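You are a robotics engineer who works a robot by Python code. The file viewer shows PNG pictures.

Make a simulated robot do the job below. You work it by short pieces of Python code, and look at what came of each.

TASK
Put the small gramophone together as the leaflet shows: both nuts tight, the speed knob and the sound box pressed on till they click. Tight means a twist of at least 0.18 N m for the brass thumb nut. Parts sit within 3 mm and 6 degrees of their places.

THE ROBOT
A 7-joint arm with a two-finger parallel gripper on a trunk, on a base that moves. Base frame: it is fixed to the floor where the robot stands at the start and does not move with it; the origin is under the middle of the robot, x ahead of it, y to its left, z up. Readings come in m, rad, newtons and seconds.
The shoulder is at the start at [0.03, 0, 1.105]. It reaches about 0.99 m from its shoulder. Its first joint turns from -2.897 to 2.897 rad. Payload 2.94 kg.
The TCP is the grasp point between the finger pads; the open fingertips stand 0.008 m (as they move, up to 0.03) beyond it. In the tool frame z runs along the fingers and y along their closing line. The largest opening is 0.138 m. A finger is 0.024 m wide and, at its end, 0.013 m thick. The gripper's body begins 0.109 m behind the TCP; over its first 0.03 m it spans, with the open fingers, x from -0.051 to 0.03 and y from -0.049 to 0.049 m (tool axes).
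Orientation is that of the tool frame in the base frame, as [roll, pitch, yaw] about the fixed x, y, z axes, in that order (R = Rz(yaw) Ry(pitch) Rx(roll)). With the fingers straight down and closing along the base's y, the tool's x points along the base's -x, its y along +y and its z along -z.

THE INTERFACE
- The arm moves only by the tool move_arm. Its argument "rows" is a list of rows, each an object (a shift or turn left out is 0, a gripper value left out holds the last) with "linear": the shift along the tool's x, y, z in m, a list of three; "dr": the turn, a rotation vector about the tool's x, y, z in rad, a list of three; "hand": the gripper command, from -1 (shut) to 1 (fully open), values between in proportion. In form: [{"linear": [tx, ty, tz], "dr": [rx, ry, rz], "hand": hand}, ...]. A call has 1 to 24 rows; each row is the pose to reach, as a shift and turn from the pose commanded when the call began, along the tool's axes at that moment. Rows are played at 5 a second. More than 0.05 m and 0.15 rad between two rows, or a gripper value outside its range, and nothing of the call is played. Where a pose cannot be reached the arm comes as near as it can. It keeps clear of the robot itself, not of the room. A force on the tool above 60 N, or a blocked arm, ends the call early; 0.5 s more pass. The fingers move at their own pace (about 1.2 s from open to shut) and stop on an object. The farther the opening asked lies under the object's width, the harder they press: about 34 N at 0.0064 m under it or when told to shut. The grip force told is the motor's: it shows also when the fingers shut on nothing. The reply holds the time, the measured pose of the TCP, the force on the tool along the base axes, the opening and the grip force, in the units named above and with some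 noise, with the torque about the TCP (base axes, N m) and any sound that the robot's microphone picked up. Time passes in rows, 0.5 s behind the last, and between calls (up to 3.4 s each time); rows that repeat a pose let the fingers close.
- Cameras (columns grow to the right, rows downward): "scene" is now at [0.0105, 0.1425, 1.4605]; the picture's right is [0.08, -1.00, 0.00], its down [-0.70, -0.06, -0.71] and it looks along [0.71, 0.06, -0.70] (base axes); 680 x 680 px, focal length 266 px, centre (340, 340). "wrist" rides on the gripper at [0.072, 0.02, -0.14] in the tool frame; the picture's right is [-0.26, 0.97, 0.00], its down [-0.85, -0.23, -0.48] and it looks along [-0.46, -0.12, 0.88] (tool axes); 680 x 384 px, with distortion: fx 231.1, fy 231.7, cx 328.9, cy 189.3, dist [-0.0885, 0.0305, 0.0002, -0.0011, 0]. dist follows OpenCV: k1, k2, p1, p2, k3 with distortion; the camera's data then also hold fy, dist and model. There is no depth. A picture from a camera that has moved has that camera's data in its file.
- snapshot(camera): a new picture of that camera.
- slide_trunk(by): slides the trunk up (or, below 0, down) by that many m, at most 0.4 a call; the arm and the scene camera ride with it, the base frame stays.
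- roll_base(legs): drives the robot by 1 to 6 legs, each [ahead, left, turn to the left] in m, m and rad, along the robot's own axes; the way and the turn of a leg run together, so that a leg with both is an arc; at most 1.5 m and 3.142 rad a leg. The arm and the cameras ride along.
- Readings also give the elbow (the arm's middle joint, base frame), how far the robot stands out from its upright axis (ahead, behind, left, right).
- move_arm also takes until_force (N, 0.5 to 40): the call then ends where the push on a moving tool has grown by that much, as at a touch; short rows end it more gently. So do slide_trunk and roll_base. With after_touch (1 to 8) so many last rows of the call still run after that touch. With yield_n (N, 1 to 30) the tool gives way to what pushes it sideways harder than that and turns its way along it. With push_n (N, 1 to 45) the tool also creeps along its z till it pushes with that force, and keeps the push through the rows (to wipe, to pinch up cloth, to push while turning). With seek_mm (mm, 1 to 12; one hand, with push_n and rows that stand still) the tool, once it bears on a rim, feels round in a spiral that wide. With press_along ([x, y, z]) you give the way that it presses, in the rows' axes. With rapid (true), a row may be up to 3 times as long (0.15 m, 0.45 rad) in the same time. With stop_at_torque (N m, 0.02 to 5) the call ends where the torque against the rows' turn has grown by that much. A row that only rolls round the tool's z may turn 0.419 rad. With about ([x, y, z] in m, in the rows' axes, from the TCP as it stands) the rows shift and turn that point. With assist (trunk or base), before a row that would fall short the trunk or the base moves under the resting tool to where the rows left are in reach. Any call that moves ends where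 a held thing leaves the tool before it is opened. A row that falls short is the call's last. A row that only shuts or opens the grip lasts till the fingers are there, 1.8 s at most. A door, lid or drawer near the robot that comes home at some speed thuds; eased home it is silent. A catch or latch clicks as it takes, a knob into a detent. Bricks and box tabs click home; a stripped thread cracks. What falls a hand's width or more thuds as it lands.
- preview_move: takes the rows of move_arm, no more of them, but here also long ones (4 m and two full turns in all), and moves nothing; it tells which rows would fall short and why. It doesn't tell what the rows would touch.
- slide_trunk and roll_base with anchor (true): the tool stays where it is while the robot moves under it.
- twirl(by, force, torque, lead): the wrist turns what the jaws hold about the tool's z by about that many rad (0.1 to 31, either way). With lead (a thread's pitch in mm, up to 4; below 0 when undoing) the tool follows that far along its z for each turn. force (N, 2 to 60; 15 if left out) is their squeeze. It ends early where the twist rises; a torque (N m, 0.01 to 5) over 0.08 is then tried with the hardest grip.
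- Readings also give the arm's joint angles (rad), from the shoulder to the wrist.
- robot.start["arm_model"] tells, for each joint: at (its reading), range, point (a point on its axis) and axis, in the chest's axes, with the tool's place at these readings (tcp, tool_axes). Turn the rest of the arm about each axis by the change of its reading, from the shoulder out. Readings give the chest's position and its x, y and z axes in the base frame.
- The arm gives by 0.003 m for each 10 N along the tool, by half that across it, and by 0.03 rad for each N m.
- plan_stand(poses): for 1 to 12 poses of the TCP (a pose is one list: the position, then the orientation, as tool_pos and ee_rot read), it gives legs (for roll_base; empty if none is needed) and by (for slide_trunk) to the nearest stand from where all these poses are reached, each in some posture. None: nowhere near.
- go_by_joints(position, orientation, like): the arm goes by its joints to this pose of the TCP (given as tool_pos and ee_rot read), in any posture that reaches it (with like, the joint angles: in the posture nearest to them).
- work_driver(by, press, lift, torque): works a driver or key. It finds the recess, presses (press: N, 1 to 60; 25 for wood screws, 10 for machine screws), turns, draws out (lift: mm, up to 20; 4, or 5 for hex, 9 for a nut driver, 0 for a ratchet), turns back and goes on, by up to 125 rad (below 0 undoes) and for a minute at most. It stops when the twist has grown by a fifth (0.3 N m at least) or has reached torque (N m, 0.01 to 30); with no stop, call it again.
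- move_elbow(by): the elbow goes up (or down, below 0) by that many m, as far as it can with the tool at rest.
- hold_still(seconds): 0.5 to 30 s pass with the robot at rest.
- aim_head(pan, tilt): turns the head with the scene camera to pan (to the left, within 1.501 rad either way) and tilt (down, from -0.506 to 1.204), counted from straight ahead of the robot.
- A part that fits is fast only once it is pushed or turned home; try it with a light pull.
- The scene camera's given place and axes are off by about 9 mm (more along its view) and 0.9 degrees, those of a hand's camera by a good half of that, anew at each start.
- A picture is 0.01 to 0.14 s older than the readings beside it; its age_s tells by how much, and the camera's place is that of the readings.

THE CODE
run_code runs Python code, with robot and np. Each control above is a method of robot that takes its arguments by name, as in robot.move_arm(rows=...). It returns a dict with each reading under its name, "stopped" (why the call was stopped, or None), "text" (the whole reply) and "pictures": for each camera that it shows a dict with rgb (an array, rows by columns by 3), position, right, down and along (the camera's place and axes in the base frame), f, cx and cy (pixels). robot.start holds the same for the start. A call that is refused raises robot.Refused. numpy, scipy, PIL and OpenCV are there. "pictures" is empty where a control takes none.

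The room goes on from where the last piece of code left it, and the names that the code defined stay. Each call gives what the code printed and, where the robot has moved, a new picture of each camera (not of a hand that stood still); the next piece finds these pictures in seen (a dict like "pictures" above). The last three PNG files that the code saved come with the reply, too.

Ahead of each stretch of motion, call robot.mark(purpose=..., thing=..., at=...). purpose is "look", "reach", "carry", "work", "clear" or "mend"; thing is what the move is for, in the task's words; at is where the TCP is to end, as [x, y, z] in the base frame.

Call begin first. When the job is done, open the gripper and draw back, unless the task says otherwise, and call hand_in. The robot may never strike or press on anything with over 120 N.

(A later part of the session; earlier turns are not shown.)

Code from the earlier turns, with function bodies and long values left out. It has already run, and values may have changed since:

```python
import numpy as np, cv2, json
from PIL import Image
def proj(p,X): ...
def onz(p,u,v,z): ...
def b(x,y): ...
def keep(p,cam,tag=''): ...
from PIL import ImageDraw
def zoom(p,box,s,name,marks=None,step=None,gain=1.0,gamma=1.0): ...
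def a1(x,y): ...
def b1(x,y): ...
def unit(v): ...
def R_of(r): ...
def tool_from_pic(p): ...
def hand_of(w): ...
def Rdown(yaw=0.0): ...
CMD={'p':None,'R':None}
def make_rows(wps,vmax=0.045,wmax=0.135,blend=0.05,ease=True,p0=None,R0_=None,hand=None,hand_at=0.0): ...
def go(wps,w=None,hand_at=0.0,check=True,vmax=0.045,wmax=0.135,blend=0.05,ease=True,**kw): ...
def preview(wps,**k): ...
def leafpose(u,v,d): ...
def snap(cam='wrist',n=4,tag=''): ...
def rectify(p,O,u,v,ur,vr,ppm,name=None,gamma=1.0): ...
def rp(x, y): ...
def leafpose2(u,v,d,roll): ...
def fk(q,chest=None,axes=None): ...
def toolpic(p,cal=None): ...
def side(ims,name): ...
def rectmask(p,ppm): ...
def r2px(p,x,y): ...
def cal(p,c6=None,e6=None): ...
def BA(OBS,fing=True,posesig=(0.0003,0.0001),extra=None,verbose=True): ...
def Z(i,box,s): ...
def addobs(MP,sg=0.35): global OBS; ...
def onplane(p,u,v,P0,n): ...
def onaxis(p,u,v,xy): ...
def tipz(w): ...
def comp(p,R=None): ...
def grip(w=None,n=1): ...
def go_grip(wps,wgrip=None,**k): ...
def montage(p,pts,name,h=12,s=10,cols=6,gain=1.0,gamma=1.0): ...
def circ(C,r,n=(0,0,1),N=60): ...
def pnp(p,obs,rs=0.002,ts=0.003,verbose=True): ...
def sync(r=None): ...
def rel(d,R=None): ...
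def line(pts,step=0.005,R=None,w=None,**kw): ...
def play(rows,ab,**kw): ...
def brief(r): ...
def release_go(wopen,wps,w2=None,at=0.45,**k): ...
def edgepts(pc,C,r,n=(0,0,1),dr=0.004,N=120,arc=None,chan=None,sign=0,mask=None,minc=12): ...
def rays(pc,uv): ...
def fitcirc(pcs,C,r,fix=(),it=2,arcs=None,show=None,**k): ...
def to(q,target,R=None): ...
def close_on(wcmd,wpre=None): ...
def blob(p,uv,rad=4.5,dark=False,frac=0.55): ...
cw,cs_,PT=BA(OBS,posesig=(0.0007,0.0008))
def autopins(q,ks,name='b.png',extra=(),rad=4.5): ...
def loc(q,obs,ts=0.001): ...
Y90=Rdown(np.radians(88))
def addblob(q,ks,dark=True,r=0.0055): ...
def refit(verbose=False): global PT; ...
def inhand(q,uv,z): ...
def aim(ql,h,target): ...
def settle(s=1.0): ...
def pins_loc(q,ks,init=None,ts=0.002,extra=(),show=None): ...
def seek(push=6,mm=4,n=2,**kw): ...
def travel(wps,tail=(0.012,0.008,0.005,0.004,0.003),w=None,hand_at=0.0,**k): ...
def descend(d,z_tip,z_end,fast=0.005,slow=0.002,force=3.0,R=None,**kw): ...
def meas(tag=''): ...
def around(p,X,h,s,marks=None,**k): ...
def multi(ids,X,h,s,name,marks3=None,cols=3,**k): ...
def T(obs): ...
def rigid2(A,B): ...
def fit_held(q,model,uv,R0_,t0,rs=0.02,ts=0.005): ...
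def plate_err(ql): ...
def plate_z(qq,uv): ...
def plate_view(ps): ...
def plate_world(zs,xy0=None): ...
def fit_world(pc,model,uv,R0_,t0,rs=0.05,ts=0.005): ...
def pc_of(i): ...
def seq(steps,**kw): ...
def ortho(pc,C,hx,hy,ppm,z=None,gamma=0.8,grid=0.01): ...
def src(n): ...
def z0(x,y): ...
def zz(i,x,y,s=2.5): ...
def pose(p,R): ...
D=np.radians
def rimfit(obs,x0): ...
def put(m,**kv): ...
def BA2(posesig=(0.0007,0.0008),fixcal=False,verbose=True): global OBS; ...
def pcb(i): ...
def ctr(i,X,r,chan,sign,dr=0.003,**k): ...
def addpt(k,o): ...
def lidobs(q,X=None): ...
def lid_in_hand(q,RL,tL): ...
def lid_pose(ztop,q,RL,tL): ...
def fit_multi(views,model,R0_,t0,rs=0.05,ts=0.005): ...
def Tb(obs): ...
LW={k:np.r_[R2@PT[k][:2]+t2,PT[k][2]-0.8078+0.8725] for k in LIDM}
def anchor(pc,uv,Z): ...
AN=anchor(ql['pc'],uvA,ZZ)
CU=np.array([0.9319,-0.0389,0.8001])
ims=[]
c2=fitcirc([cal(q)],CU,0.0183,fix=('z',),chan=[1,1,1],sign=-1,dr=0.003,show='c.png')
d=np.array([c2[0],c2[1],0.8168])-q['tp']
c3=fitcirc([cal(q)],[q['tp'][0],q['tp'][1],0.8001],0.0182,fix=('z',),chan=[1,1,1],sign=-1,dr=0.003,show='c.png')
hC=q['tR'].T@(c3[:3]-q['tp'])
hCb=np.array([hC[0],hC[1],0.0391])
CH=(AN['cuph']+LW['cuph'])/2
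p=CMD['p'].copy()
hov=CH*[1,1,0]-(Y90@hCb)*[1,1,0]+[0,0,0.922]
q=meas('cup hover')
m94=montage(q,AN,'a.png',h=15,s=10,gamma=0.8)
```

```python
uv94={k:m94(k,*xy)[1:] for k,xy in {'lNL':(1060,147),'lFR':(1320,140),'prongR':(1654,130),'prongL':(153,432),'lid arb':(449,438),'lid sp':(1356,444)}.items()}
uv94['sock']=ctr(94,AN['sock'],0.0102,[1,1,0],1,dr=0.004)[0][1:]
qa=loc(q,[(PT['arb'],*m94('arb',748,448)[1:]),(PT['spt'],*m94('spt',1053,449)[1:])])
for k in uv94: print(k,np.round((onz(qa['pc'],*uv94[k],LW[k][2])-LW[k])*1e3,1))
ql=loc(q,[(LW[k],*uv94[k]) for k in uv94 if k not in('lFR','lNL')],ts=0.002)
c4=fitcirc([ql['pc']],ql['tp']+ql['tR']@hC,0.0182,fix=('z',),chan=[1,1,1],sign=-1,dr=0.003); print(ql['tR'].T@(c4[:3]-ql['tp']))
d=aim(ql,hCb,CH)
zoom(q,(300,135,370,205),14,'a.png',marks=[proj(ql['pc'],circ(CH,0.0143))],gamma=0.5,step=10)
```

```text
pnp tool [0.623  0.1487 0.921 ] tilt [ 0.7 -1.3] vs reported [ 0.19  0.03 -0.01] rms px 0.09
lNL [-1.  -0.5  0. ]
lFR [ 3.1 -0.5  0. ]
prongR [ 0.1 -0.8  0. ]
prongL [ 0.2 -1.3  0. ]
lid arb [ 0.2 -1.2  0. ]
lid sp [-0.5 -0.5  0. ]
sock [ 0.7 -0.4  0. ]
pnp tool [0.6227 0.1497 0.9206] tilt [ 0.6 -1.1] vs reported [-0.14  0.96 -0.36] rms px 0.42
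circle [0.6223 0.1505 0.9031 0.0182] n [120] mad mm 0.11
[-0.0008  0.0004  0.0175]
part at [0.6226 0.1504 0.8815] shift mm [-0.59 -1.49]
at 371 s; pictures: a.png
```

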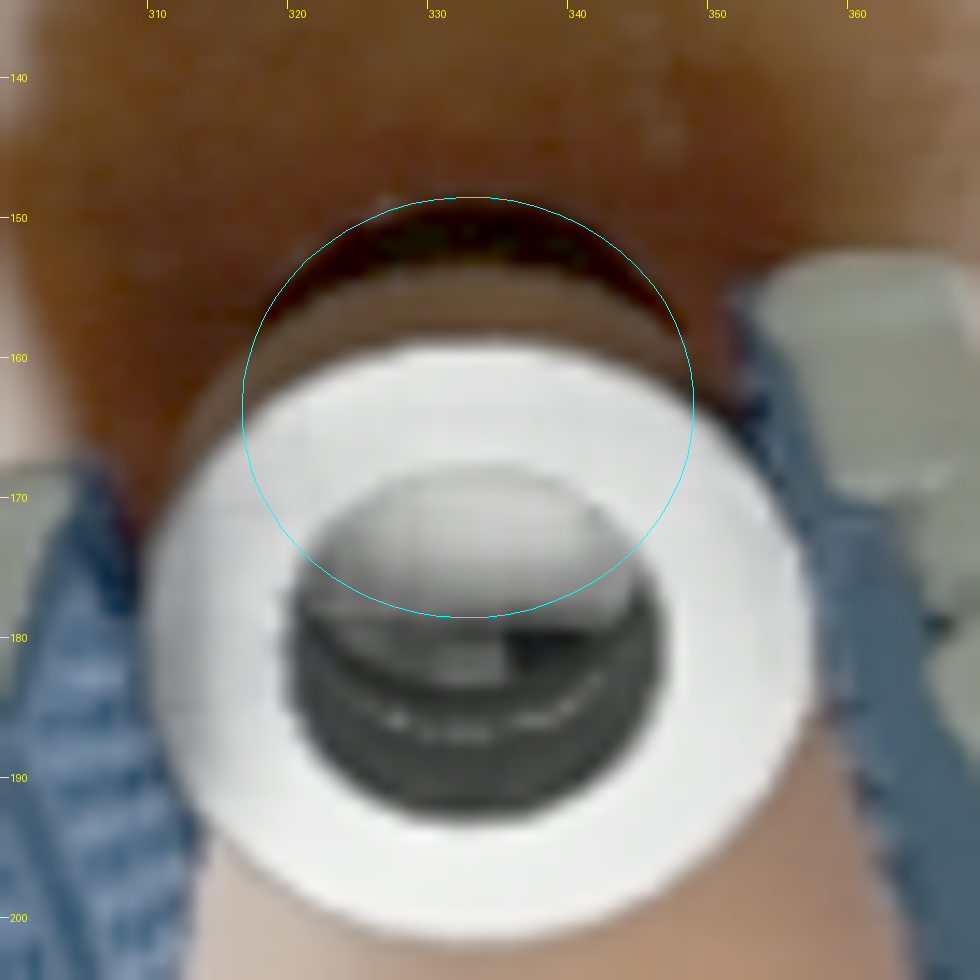

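```python
CMD['p']=ql['tp'].copy()
r=descend(np.array([-0.0004,-0.0015]),0.9116,0.9025,fast=0.003,slow=0.0015,force=3)
q=meas('cup down'); zoom(q,(0,0,680,384),2.5,'b.png',step=50,gamma=0.85)
```

```text
tool_pos=[0.6219, 0.1481, 0.903] | ee_rot=[-3.141, -0.001, -1.604] | ft_force=[0.2, 0.3, 1.2] | torque=[-0.02, 0.0, 0.01] | gripper_width=0.0368 | grip_force=18.9 | joint angles=[0.113, 0.49, 0.726, 2.07, -0.482, 0.75, -0.614]
   >> stopped in row 11: the force on the tool changed by as much as was asked; the commanded pose now lies on the row's line, as far along as the tool got
pic 95 at [0.6227 0.1475 0.9032] | minus old cmd: pic [ 1.6 -1.7 -0. ] read [-0.4 -0.1  0. ] fk [ 0.6 -1.4  1.1] rot [-0.9 -1.9  2. ] tilt [ 2.1 -1.3]
at 374 s; pictures: scene, wrist, b.png
```

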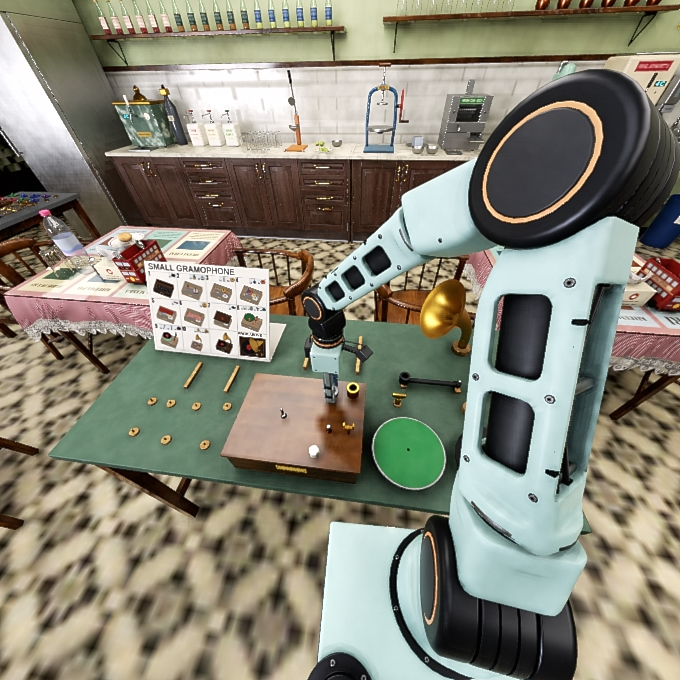

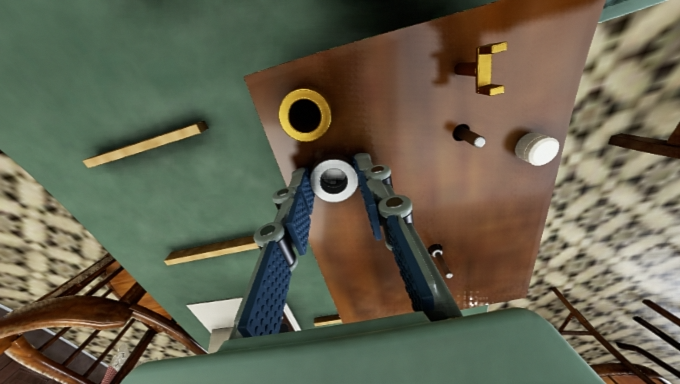

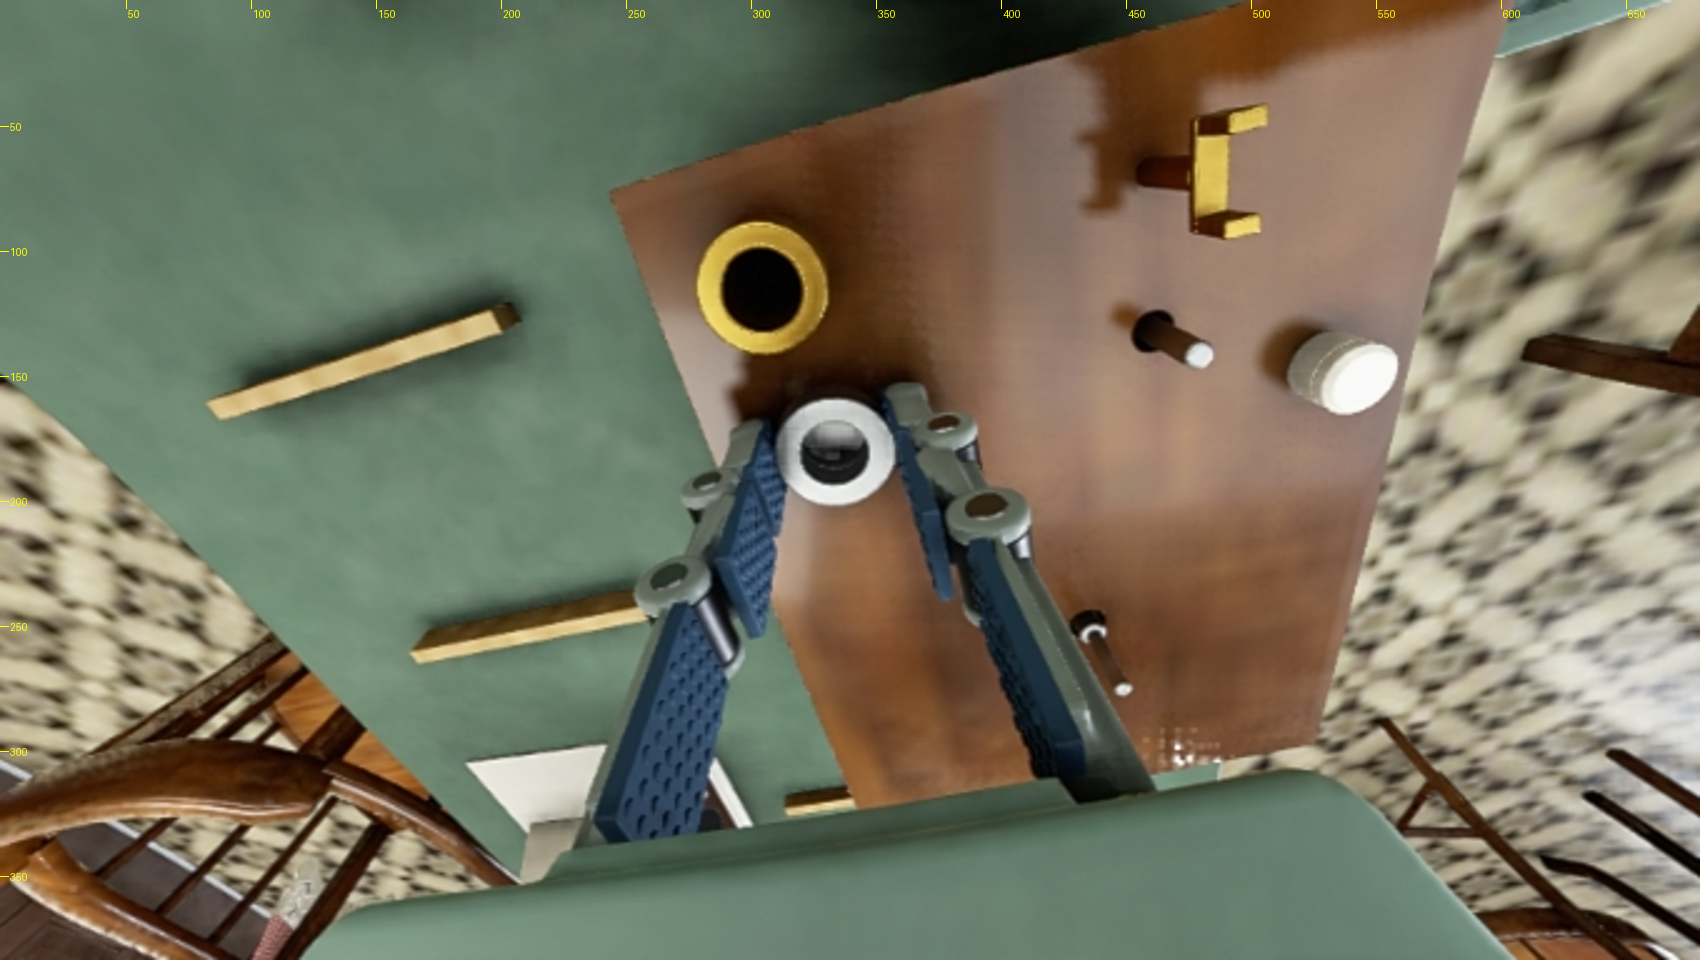

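```python
KY=np.array([0.6615,-0.038,0.815])
fk_=multi([69,70,73,74,83,36,62,68],KY,28,8.5,'a.png',cols=4,gamma=0.75)
```

```text
at 374 s; pictures: a.png
```

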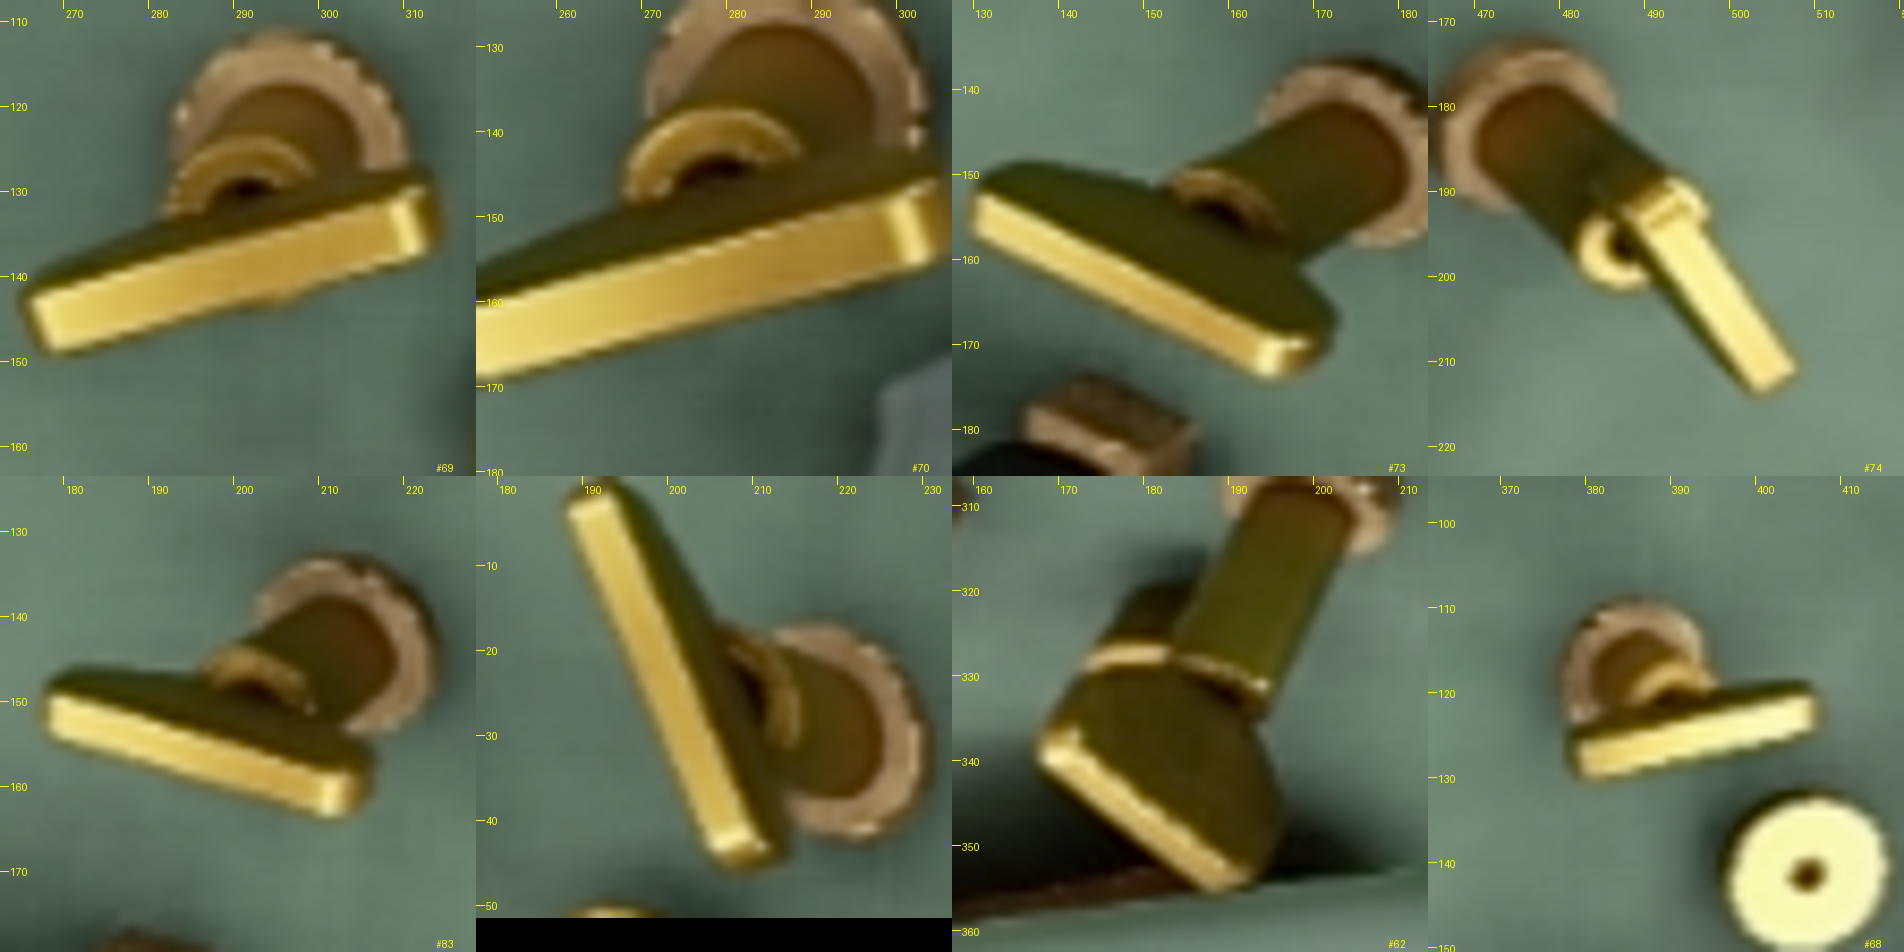

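```python
f=fk_
A_,e=Tb([f(405,226),f(908,232),f(1270,357),f(1668,216),f(333,797),f(730,842),f(1222,878),f(1803,715)]);print(A_,e)
B_,e=Tb([f(48,326),f(983,213),f(1772,375),f(58,717),f(592,505),f(1055,757),f(1585,760)]);print(B_,e)
KC=(A_+B_)/2;print(KC,np.linalg.norm(A_-B_),np.degrees(np.arctan2(-(A_-B_)[0],(A_-B_)[1])))
mk=[circ([KC[0],KC[1],z_],r_) for z_,r_ in((0.8115,0.008),(0.785,0.008),(0.785,0.012))]
def multib(ids,X,h,s,name,marks3=None,cols=3,**k):
    ims=[];org=[];W=int(2*h*s)
    for i in ids:
        pc=pcb(i);u,v=proj(pc,X)[0];M=np.array([[1/s,0,u-h+.5/s],[0,1/s,v-h+.5/s]])
        t=cv2.warpAffine(pc['rgb'],M,(W,W),flags=cv2.INTER_CUBIC|cv2.WARP_INVERSE_MAP)
        im=Image.fromarray(np.clip(255*(t/255.)**k.get('gamma',1),0,255).astype(np.uint8));d=ImageDraw.Draw(im)
        for m in (marks3 or []):
            m=(proj(pc,m)-[u-h,v-h])*s-.5
            if len(m)==1: X_,Y_=m[0];d.line([X_-5,Y_,X_+5,Y_],fill=(255,0,255));d.line([X_,Y_-5,X_,Y_+5],fill=(255,0,255))
            else: d.line([tuple(p_) for p_ in m],fill=(0,255,255))
        d.text((W-40,W-14),f'#{i}',fill=(255,255,0));ims.append(im);org.append((u-h,v-h))
    out=Image.new('RGB',(W*min(cols,len(ids)),W*((len(ids)-1)//cols+1)))
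    for j,im in enumerate(ims): out.paste(im,((j%cols)*W,(j//cols)*W))
    out.save(name)
    def f(x,y):
        j=int(y//W)*cols+int(x//W); return (ids[j],org[j][0]+(x%W+.5)/s,org[j][1]+(y%W+.5)/s)
    return f
f=multib([69,70,73,74,83,36,62,68],KY-[0,0,0.008],28,8.5,'a.png',marks3=mk,cols=4,gamma=0.75)
```

```text
[ 0.6618 -0.0213  0.8278] [0.5 0.4 0.2 0.5 0.6 0.4 0.5 0.2]
[ 0.6604 -0.0536  0.8278] [0.3 0.1 0.6 0.6 0.3 0.6 0.6]
[ 0.6611 -0.0375  0.8278] 0.03230592249024586 -2.517669943138703
at 374 s; pictures: a.png
```

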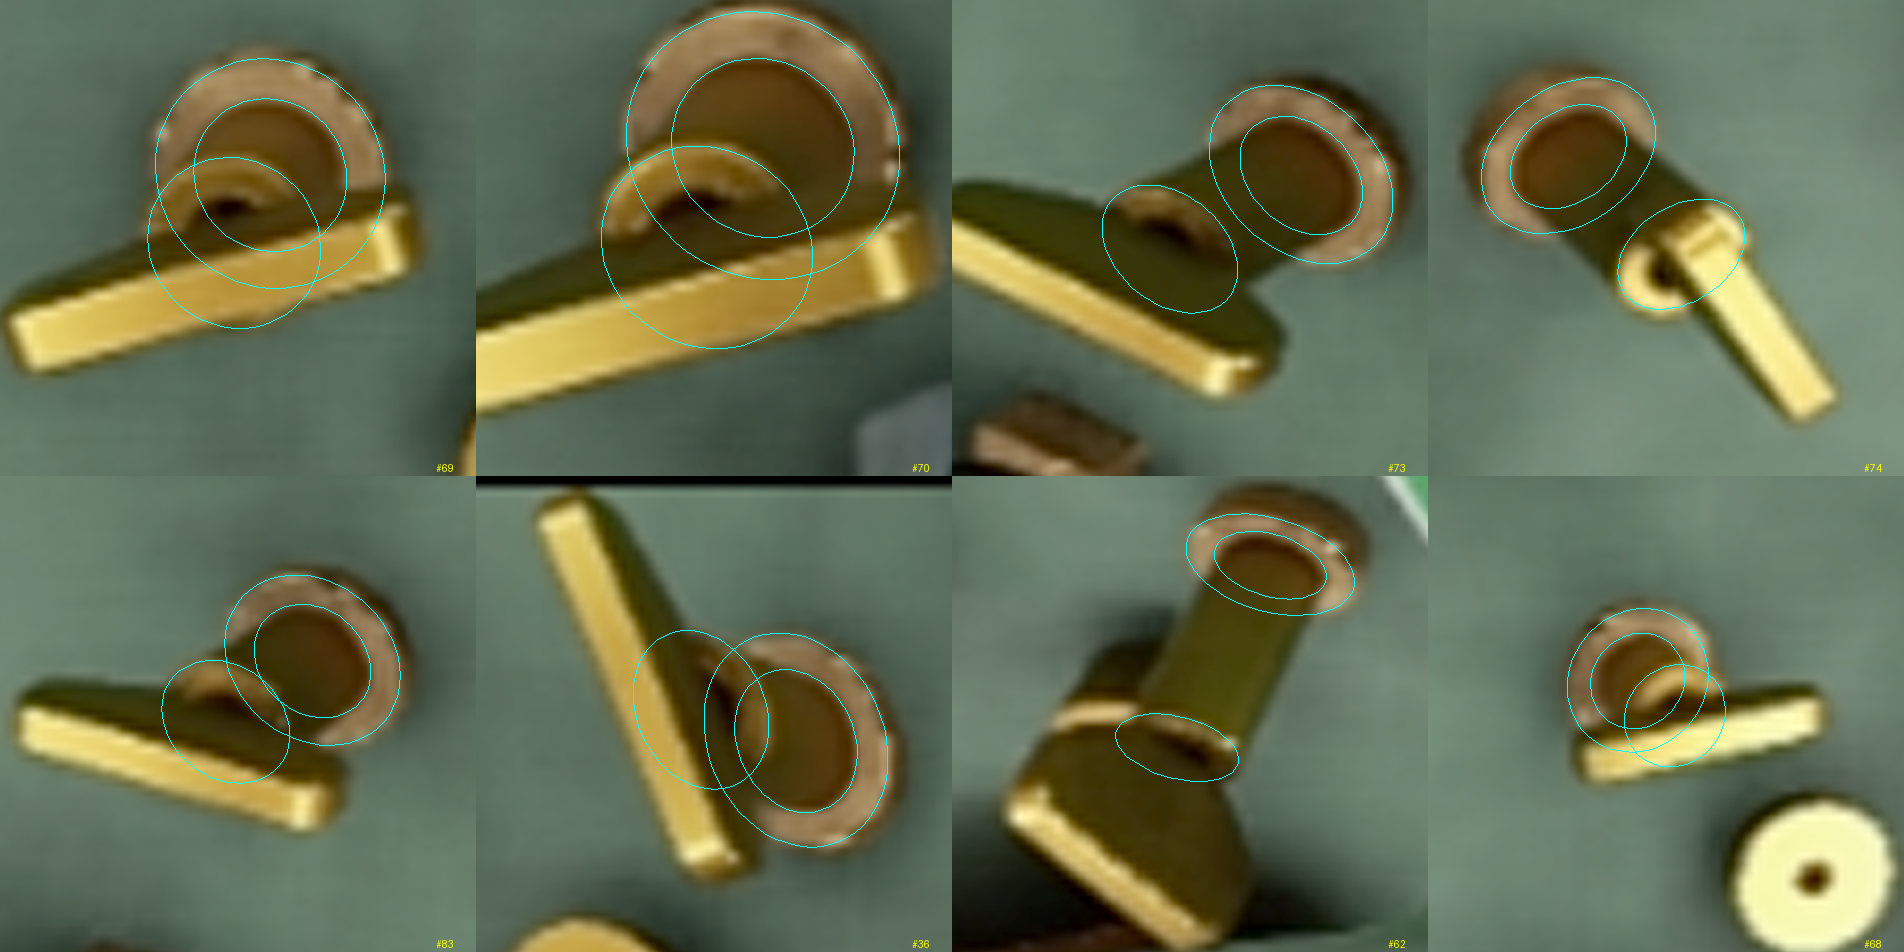

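```python
robot.mark(purpose='clear',thing='silver cup',at=[0.622,0.148,0.955])
r=seq([([0,0,0],[0,0,0],0.039),([0,0,0],[0,0,0],0.047),([0,0,0],[0,0,0],0.047)])
robot.mark(purpose='reach',thing='brass key',at=[KC[0],KC[1],0.843])
p=CMD['p'].copy(); RK=Rdown(D(87.7))
r=travel([(p+[0,0,0.025],RK,0.01),(p+[0.002,-0.008,0.06],RK,0.025),(np.array([KC[0]-0.003,KC[1]+0.02,0.955]),RK,0.04),(np.array([KC[0],KC[1],0.872]),RK)],tail=(0.010,0.006,0.004),w=0.018,hand_at=0.25)
q=meas('over key'); zoom(q,(0,0,680,384),2.5,'b.png',step=50,gamma=0.85)
def wing(C,yaw,z,L=0.01615,t=0.0025):
    e=np.array([-np.sin(yaw),np.cos(yaw),0]);n=np.array([np.cos(yaw),np.sin(yaw),0]);c=np.array([C[0],C[1],z])
    return np.array([c+L*e+t*n,c+L*e-t*n,c-L*e-t*n,c-L*e+t*n,c+L*e+t*n])
pc=cal(q)
zoom(q,(295,120,375,200),12,'a.png',marks=[proj(pc,wing(KC,D(-2.3),0.8278)),proj(pc,circ([KC[0],KC[1],0.785],0.0075)),proj(pc,circ([KC[0],KC[1],0.785],0.012))],step=10,gamma=0.7)
```

```text
tool_pos=[0.6219, 0.148, 0.903] | ee_rot=[-3.141, -0.001, -1.604] | ft_force=[-0.3, -0.7, -0.5] | torque=[0.02, 0.0, 0.03] | gripper_width=0.0467 | grip_force=0.1 | joint angles=[0.113, 0.49, 0.726, 2.07, -0.482, 0.75, -0.614]
   >> mean force: [0.26, 0.22, -0.15]
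tool_pos=[0.6595, -0.0365, 0.8723] | ee_rot=[-3.14, -0.001, -1.614] | ft_force=[1.1, 0.0, 0.8] | torque=[0.0, -0.01, 0.02] | gripper_width=0.0182 | grip_force=0.0 | joint angles=[0.485, 0.508, 0.607, 2.126, -0.483, 0.642, -1.065]
pic 96 at [ 0.6608 -0.0373  0.8721] | minus old cmd: pic [ 0.2 -0.5 -0.6] read [-1.6  1.   0.3] fk [-0.1  0.3  0.7] rot [-0.4 -0.1 -2.4] tilt [ 0.1 -0.4]
at 377 s; pictures: scene, wrist, b.png, a.png
```

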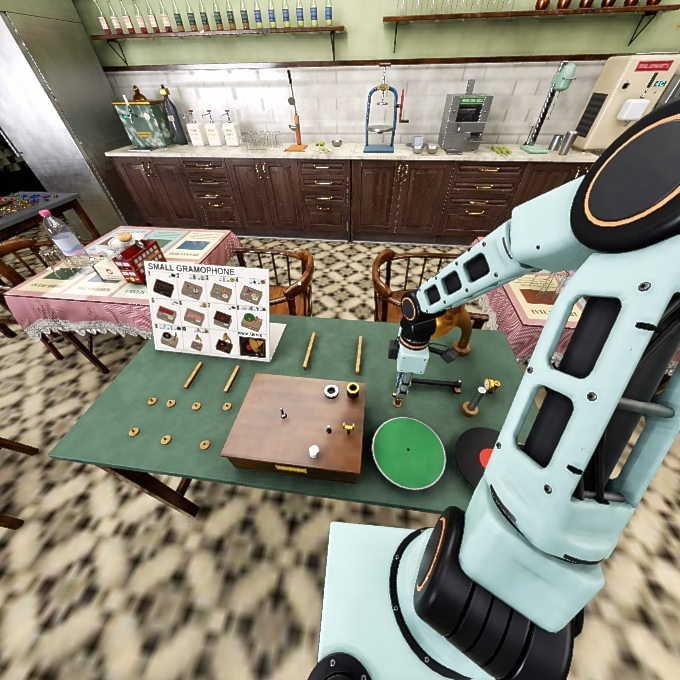

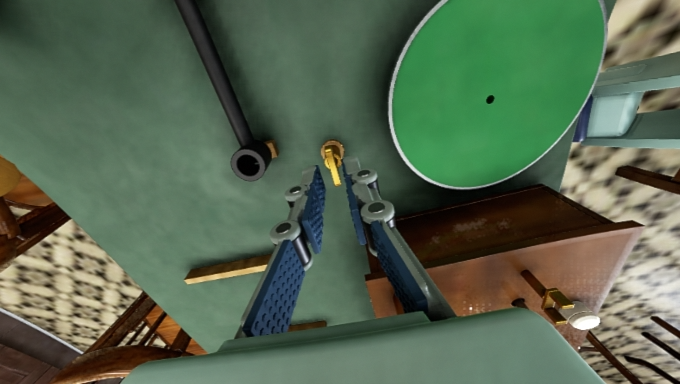

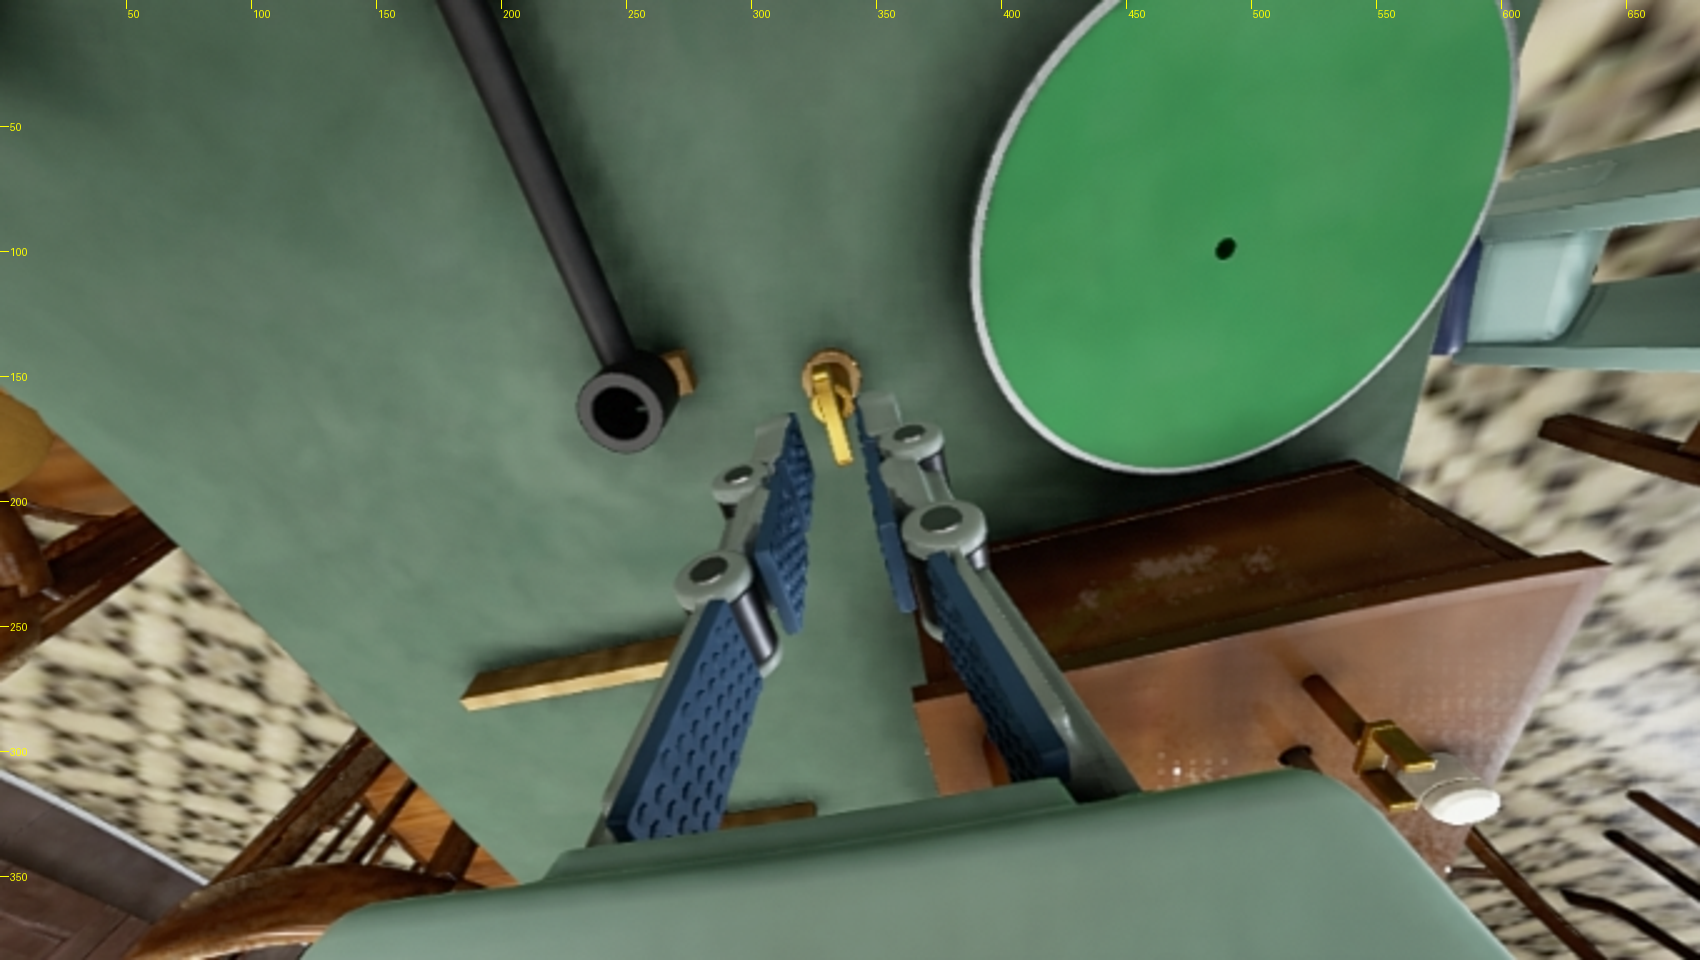

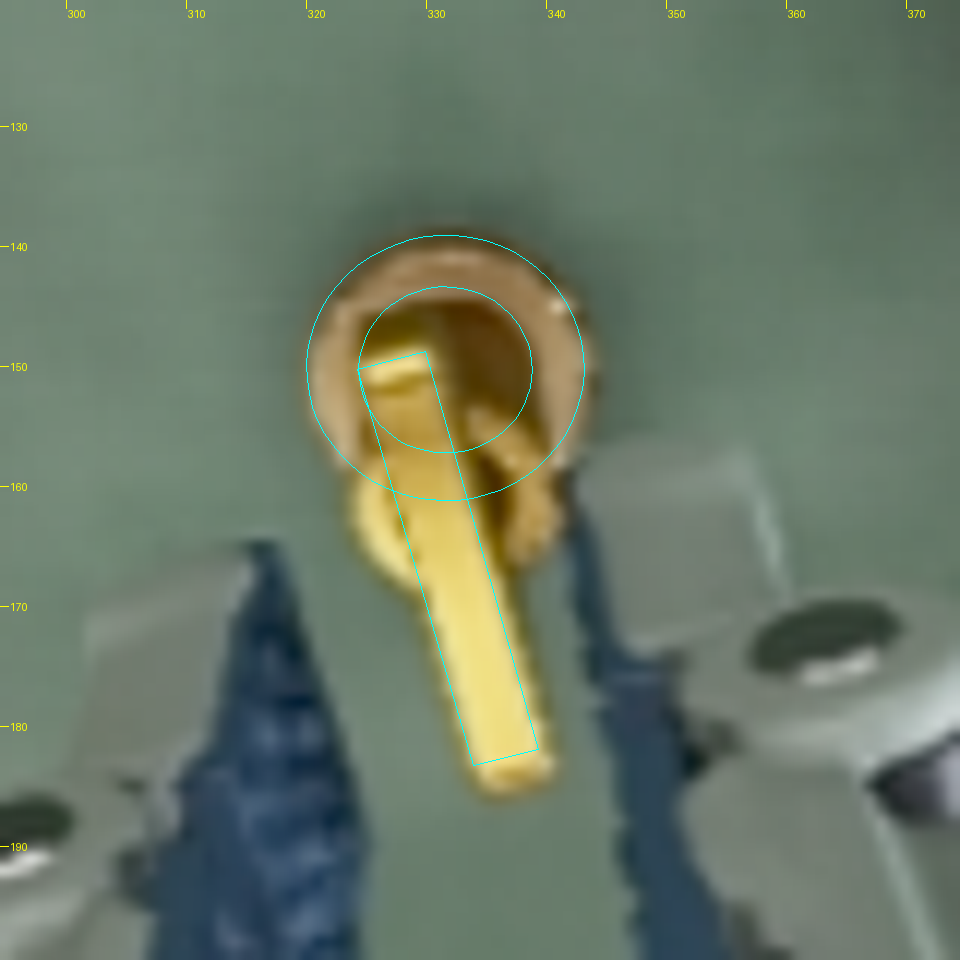

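```python
d=np.array([0.6609,-0.0367,0.8437])-q['tp']
r=line([[d[0],d[1],-0.010],d],step=0.007,until_force=4)
r=close_on(0.001,0.010)
q=meas('key gripped'); pc=cal(q)
zoom(q,(295,130,375,210),12,'a.png',marks=[proj(pc,wing(KC,D(-2.3),0.8278)),proj(pc,circ([KC[0],KC[1],0.785],0.0075)),proj(pc,circ([KC[0],KC[1],0.785],0.012))],step=10,gamma=0.7)
mk=montage(q,{k:PT[k] for k in('ring','tt','apin')},'b.png',h=18,s=10,gamma=0.7)
```

```text
tool_pos=[0.6611, -0.0362, 0.8431] | ee_rot=[-3.14, 0.0, -1.614] | ft_force=[-0.2, 0.0, -0.7] | torque=[0.03, -0.01, 0.04] | gripper_width=0.0182 | grip_force=0.2 | joint angles=[0.438, 0.569, 0.548, 2.131, -0.543, 0.578, -1.016]
tool_pos=[0.6611, -0.0363, 0.8429] | ee_rot=[-3.14, 0.0, -1.614] | ft_force=[0.4, -0.1, -0.5] | torque=[0.0, -0.01, 0.0] | gripper_width=0.0062 | grip_force=33.1 | joint angles=[0.436, 0.571, 0.548, 2.131, -0.545, 0.576, -1.016]
   >> mean force: [0.04, 0.07, 0.14]
pic 97 at [ 0.6611 -0.0375  0.8432] | minus old cmd: pic [ 0.4 -3.2 -1.5] read [ 0.2  0.4 -0.8] fk [ 0.4 -1.  -0.1] rot [-1.4 -0.6 -1.1] tilt [ 0.6 -1.5]
at 380 s; pictures: scene, wrist, a.png, b.png
```

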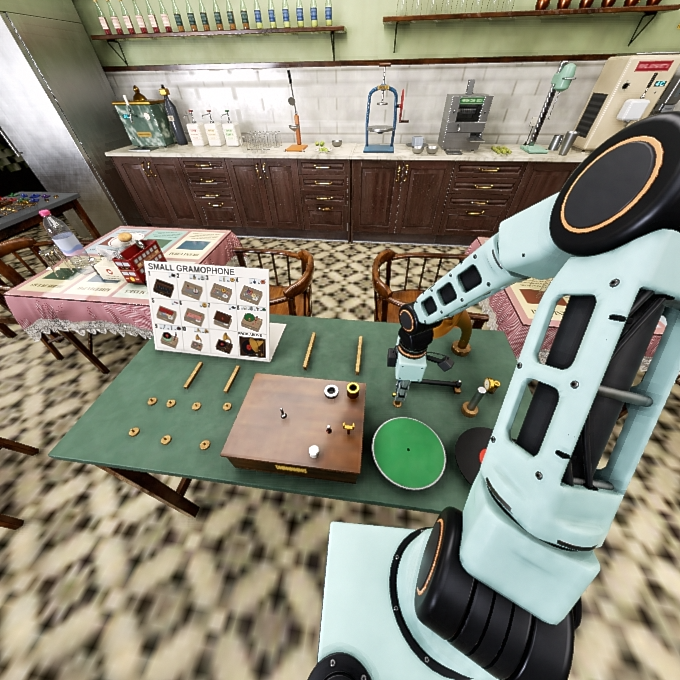

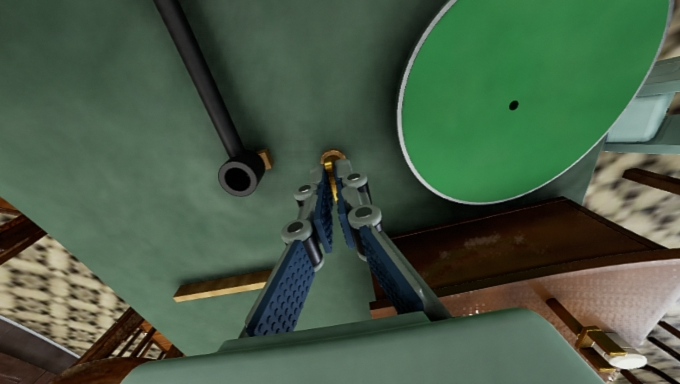

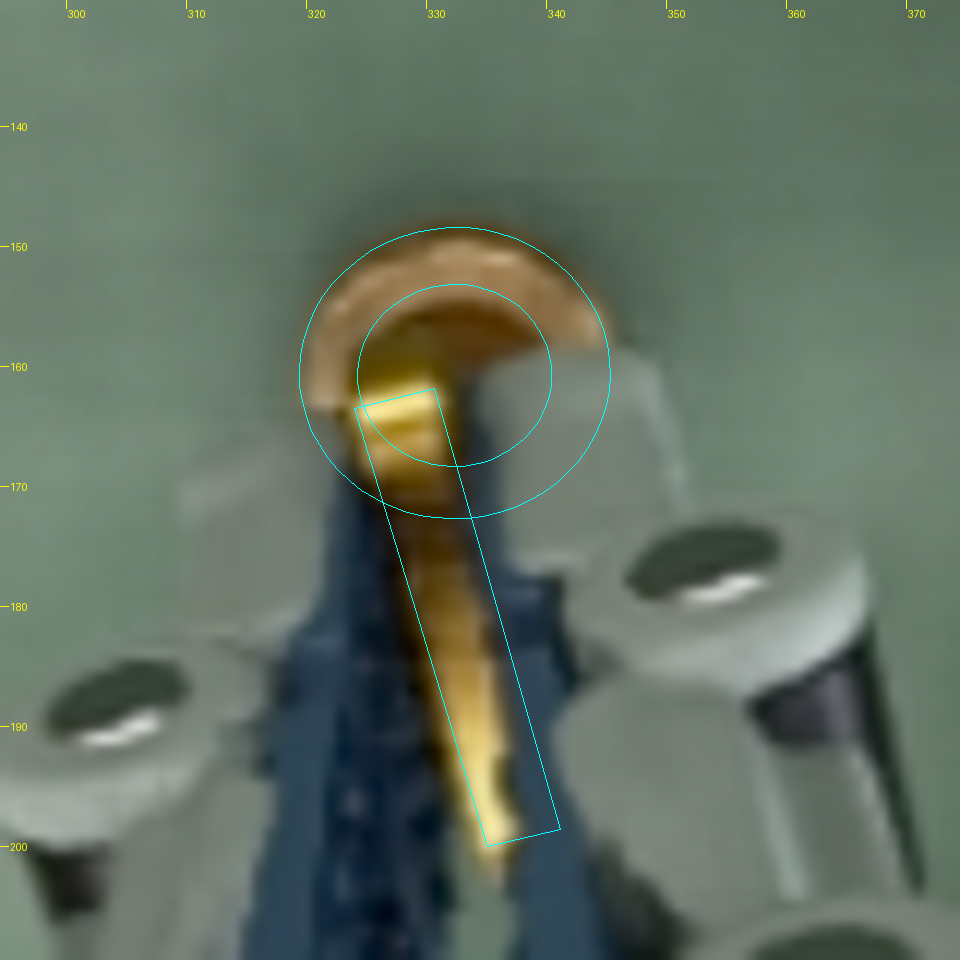

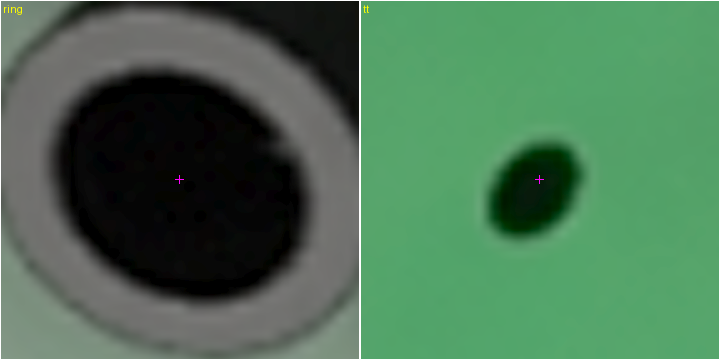

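```python
hY=np.array([-0.0009,0.0002,0.0582])
robot.mark(purpose='carry',thing='brass key',at=[PT['arb'][0],PT['arb'][1],0.931])
r=seq([([0,0,z],[0,0,0],None) for z in (0.002,0.006,0.012,0.02)],until_force=6)
p=CMD['p'].copy(); hov=PT['arb']*[1,1,0]-(RK@hY)*[1,1,0]+[0,0,0.982]
if not r['stopped']:
    r=travel([(p+[0,0,0.03],RK,0.02),(p+[-0.02,0.02,0.135],RK,0.05),(hov+[0.008,-0.01,0.024],RK,0.015),(hov,RK)],tail=(0.006,0.004,0.003))
    q=meas('key hover'); zoom(q,(0,0,680,384),2.5,'b.png',step=50,gamma=0.85)
    m98=montage(q,AN,'a.png',h=15,s=10,gamma=0.8); print(q['id'])
    tpc=cal(toolpic(q)); zoom(q,(305,125,365,185),16,'c.png',marks=[proj(tpc,circ(hY,0.0071))],step=10,gamma=0.6)
```

```text
tool_pos=[0.6604, -0.0373, 0.8638] | ee_rot=[-3.141, -0.001, -1.614] | ft_force=[0.7, 0.5, 0.8] | torque=[-0.01, -0.03, 0.0] | gripper_width=0.0062 | grip_force=33.4 | joint angles=[0.492, 0.532, 0.616, 2.128, -0.524, 0.63, -1.031]
tool_pos=[0.5167, 0.1419, 0.9827] | ee_rot=[-3.14, -0.001, -1.614] | ft_force=[-0.6, 0.9, -1.6] | torque=[0.0, -0.01, -0.02] | gripper_width=0.0062 | grip_force=33.1 | joint angles=[0.733, 0.113, 1.422, 2.286, -0.154, 0.843, -0.733]
pic 98 at [0.5174 0.1409 0.9824] | minus old cmd: pic [ 0.4 -1.8 -0.3] read [-0.7  0.8  0.7] fk [0.4 0.2 1.7] rot [-2.1 -0.7 -1.2] tilt [ 0.7 -2.1]
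98
at 385 s; pictures: scene, wrist, b.png, a.png, c.png
```

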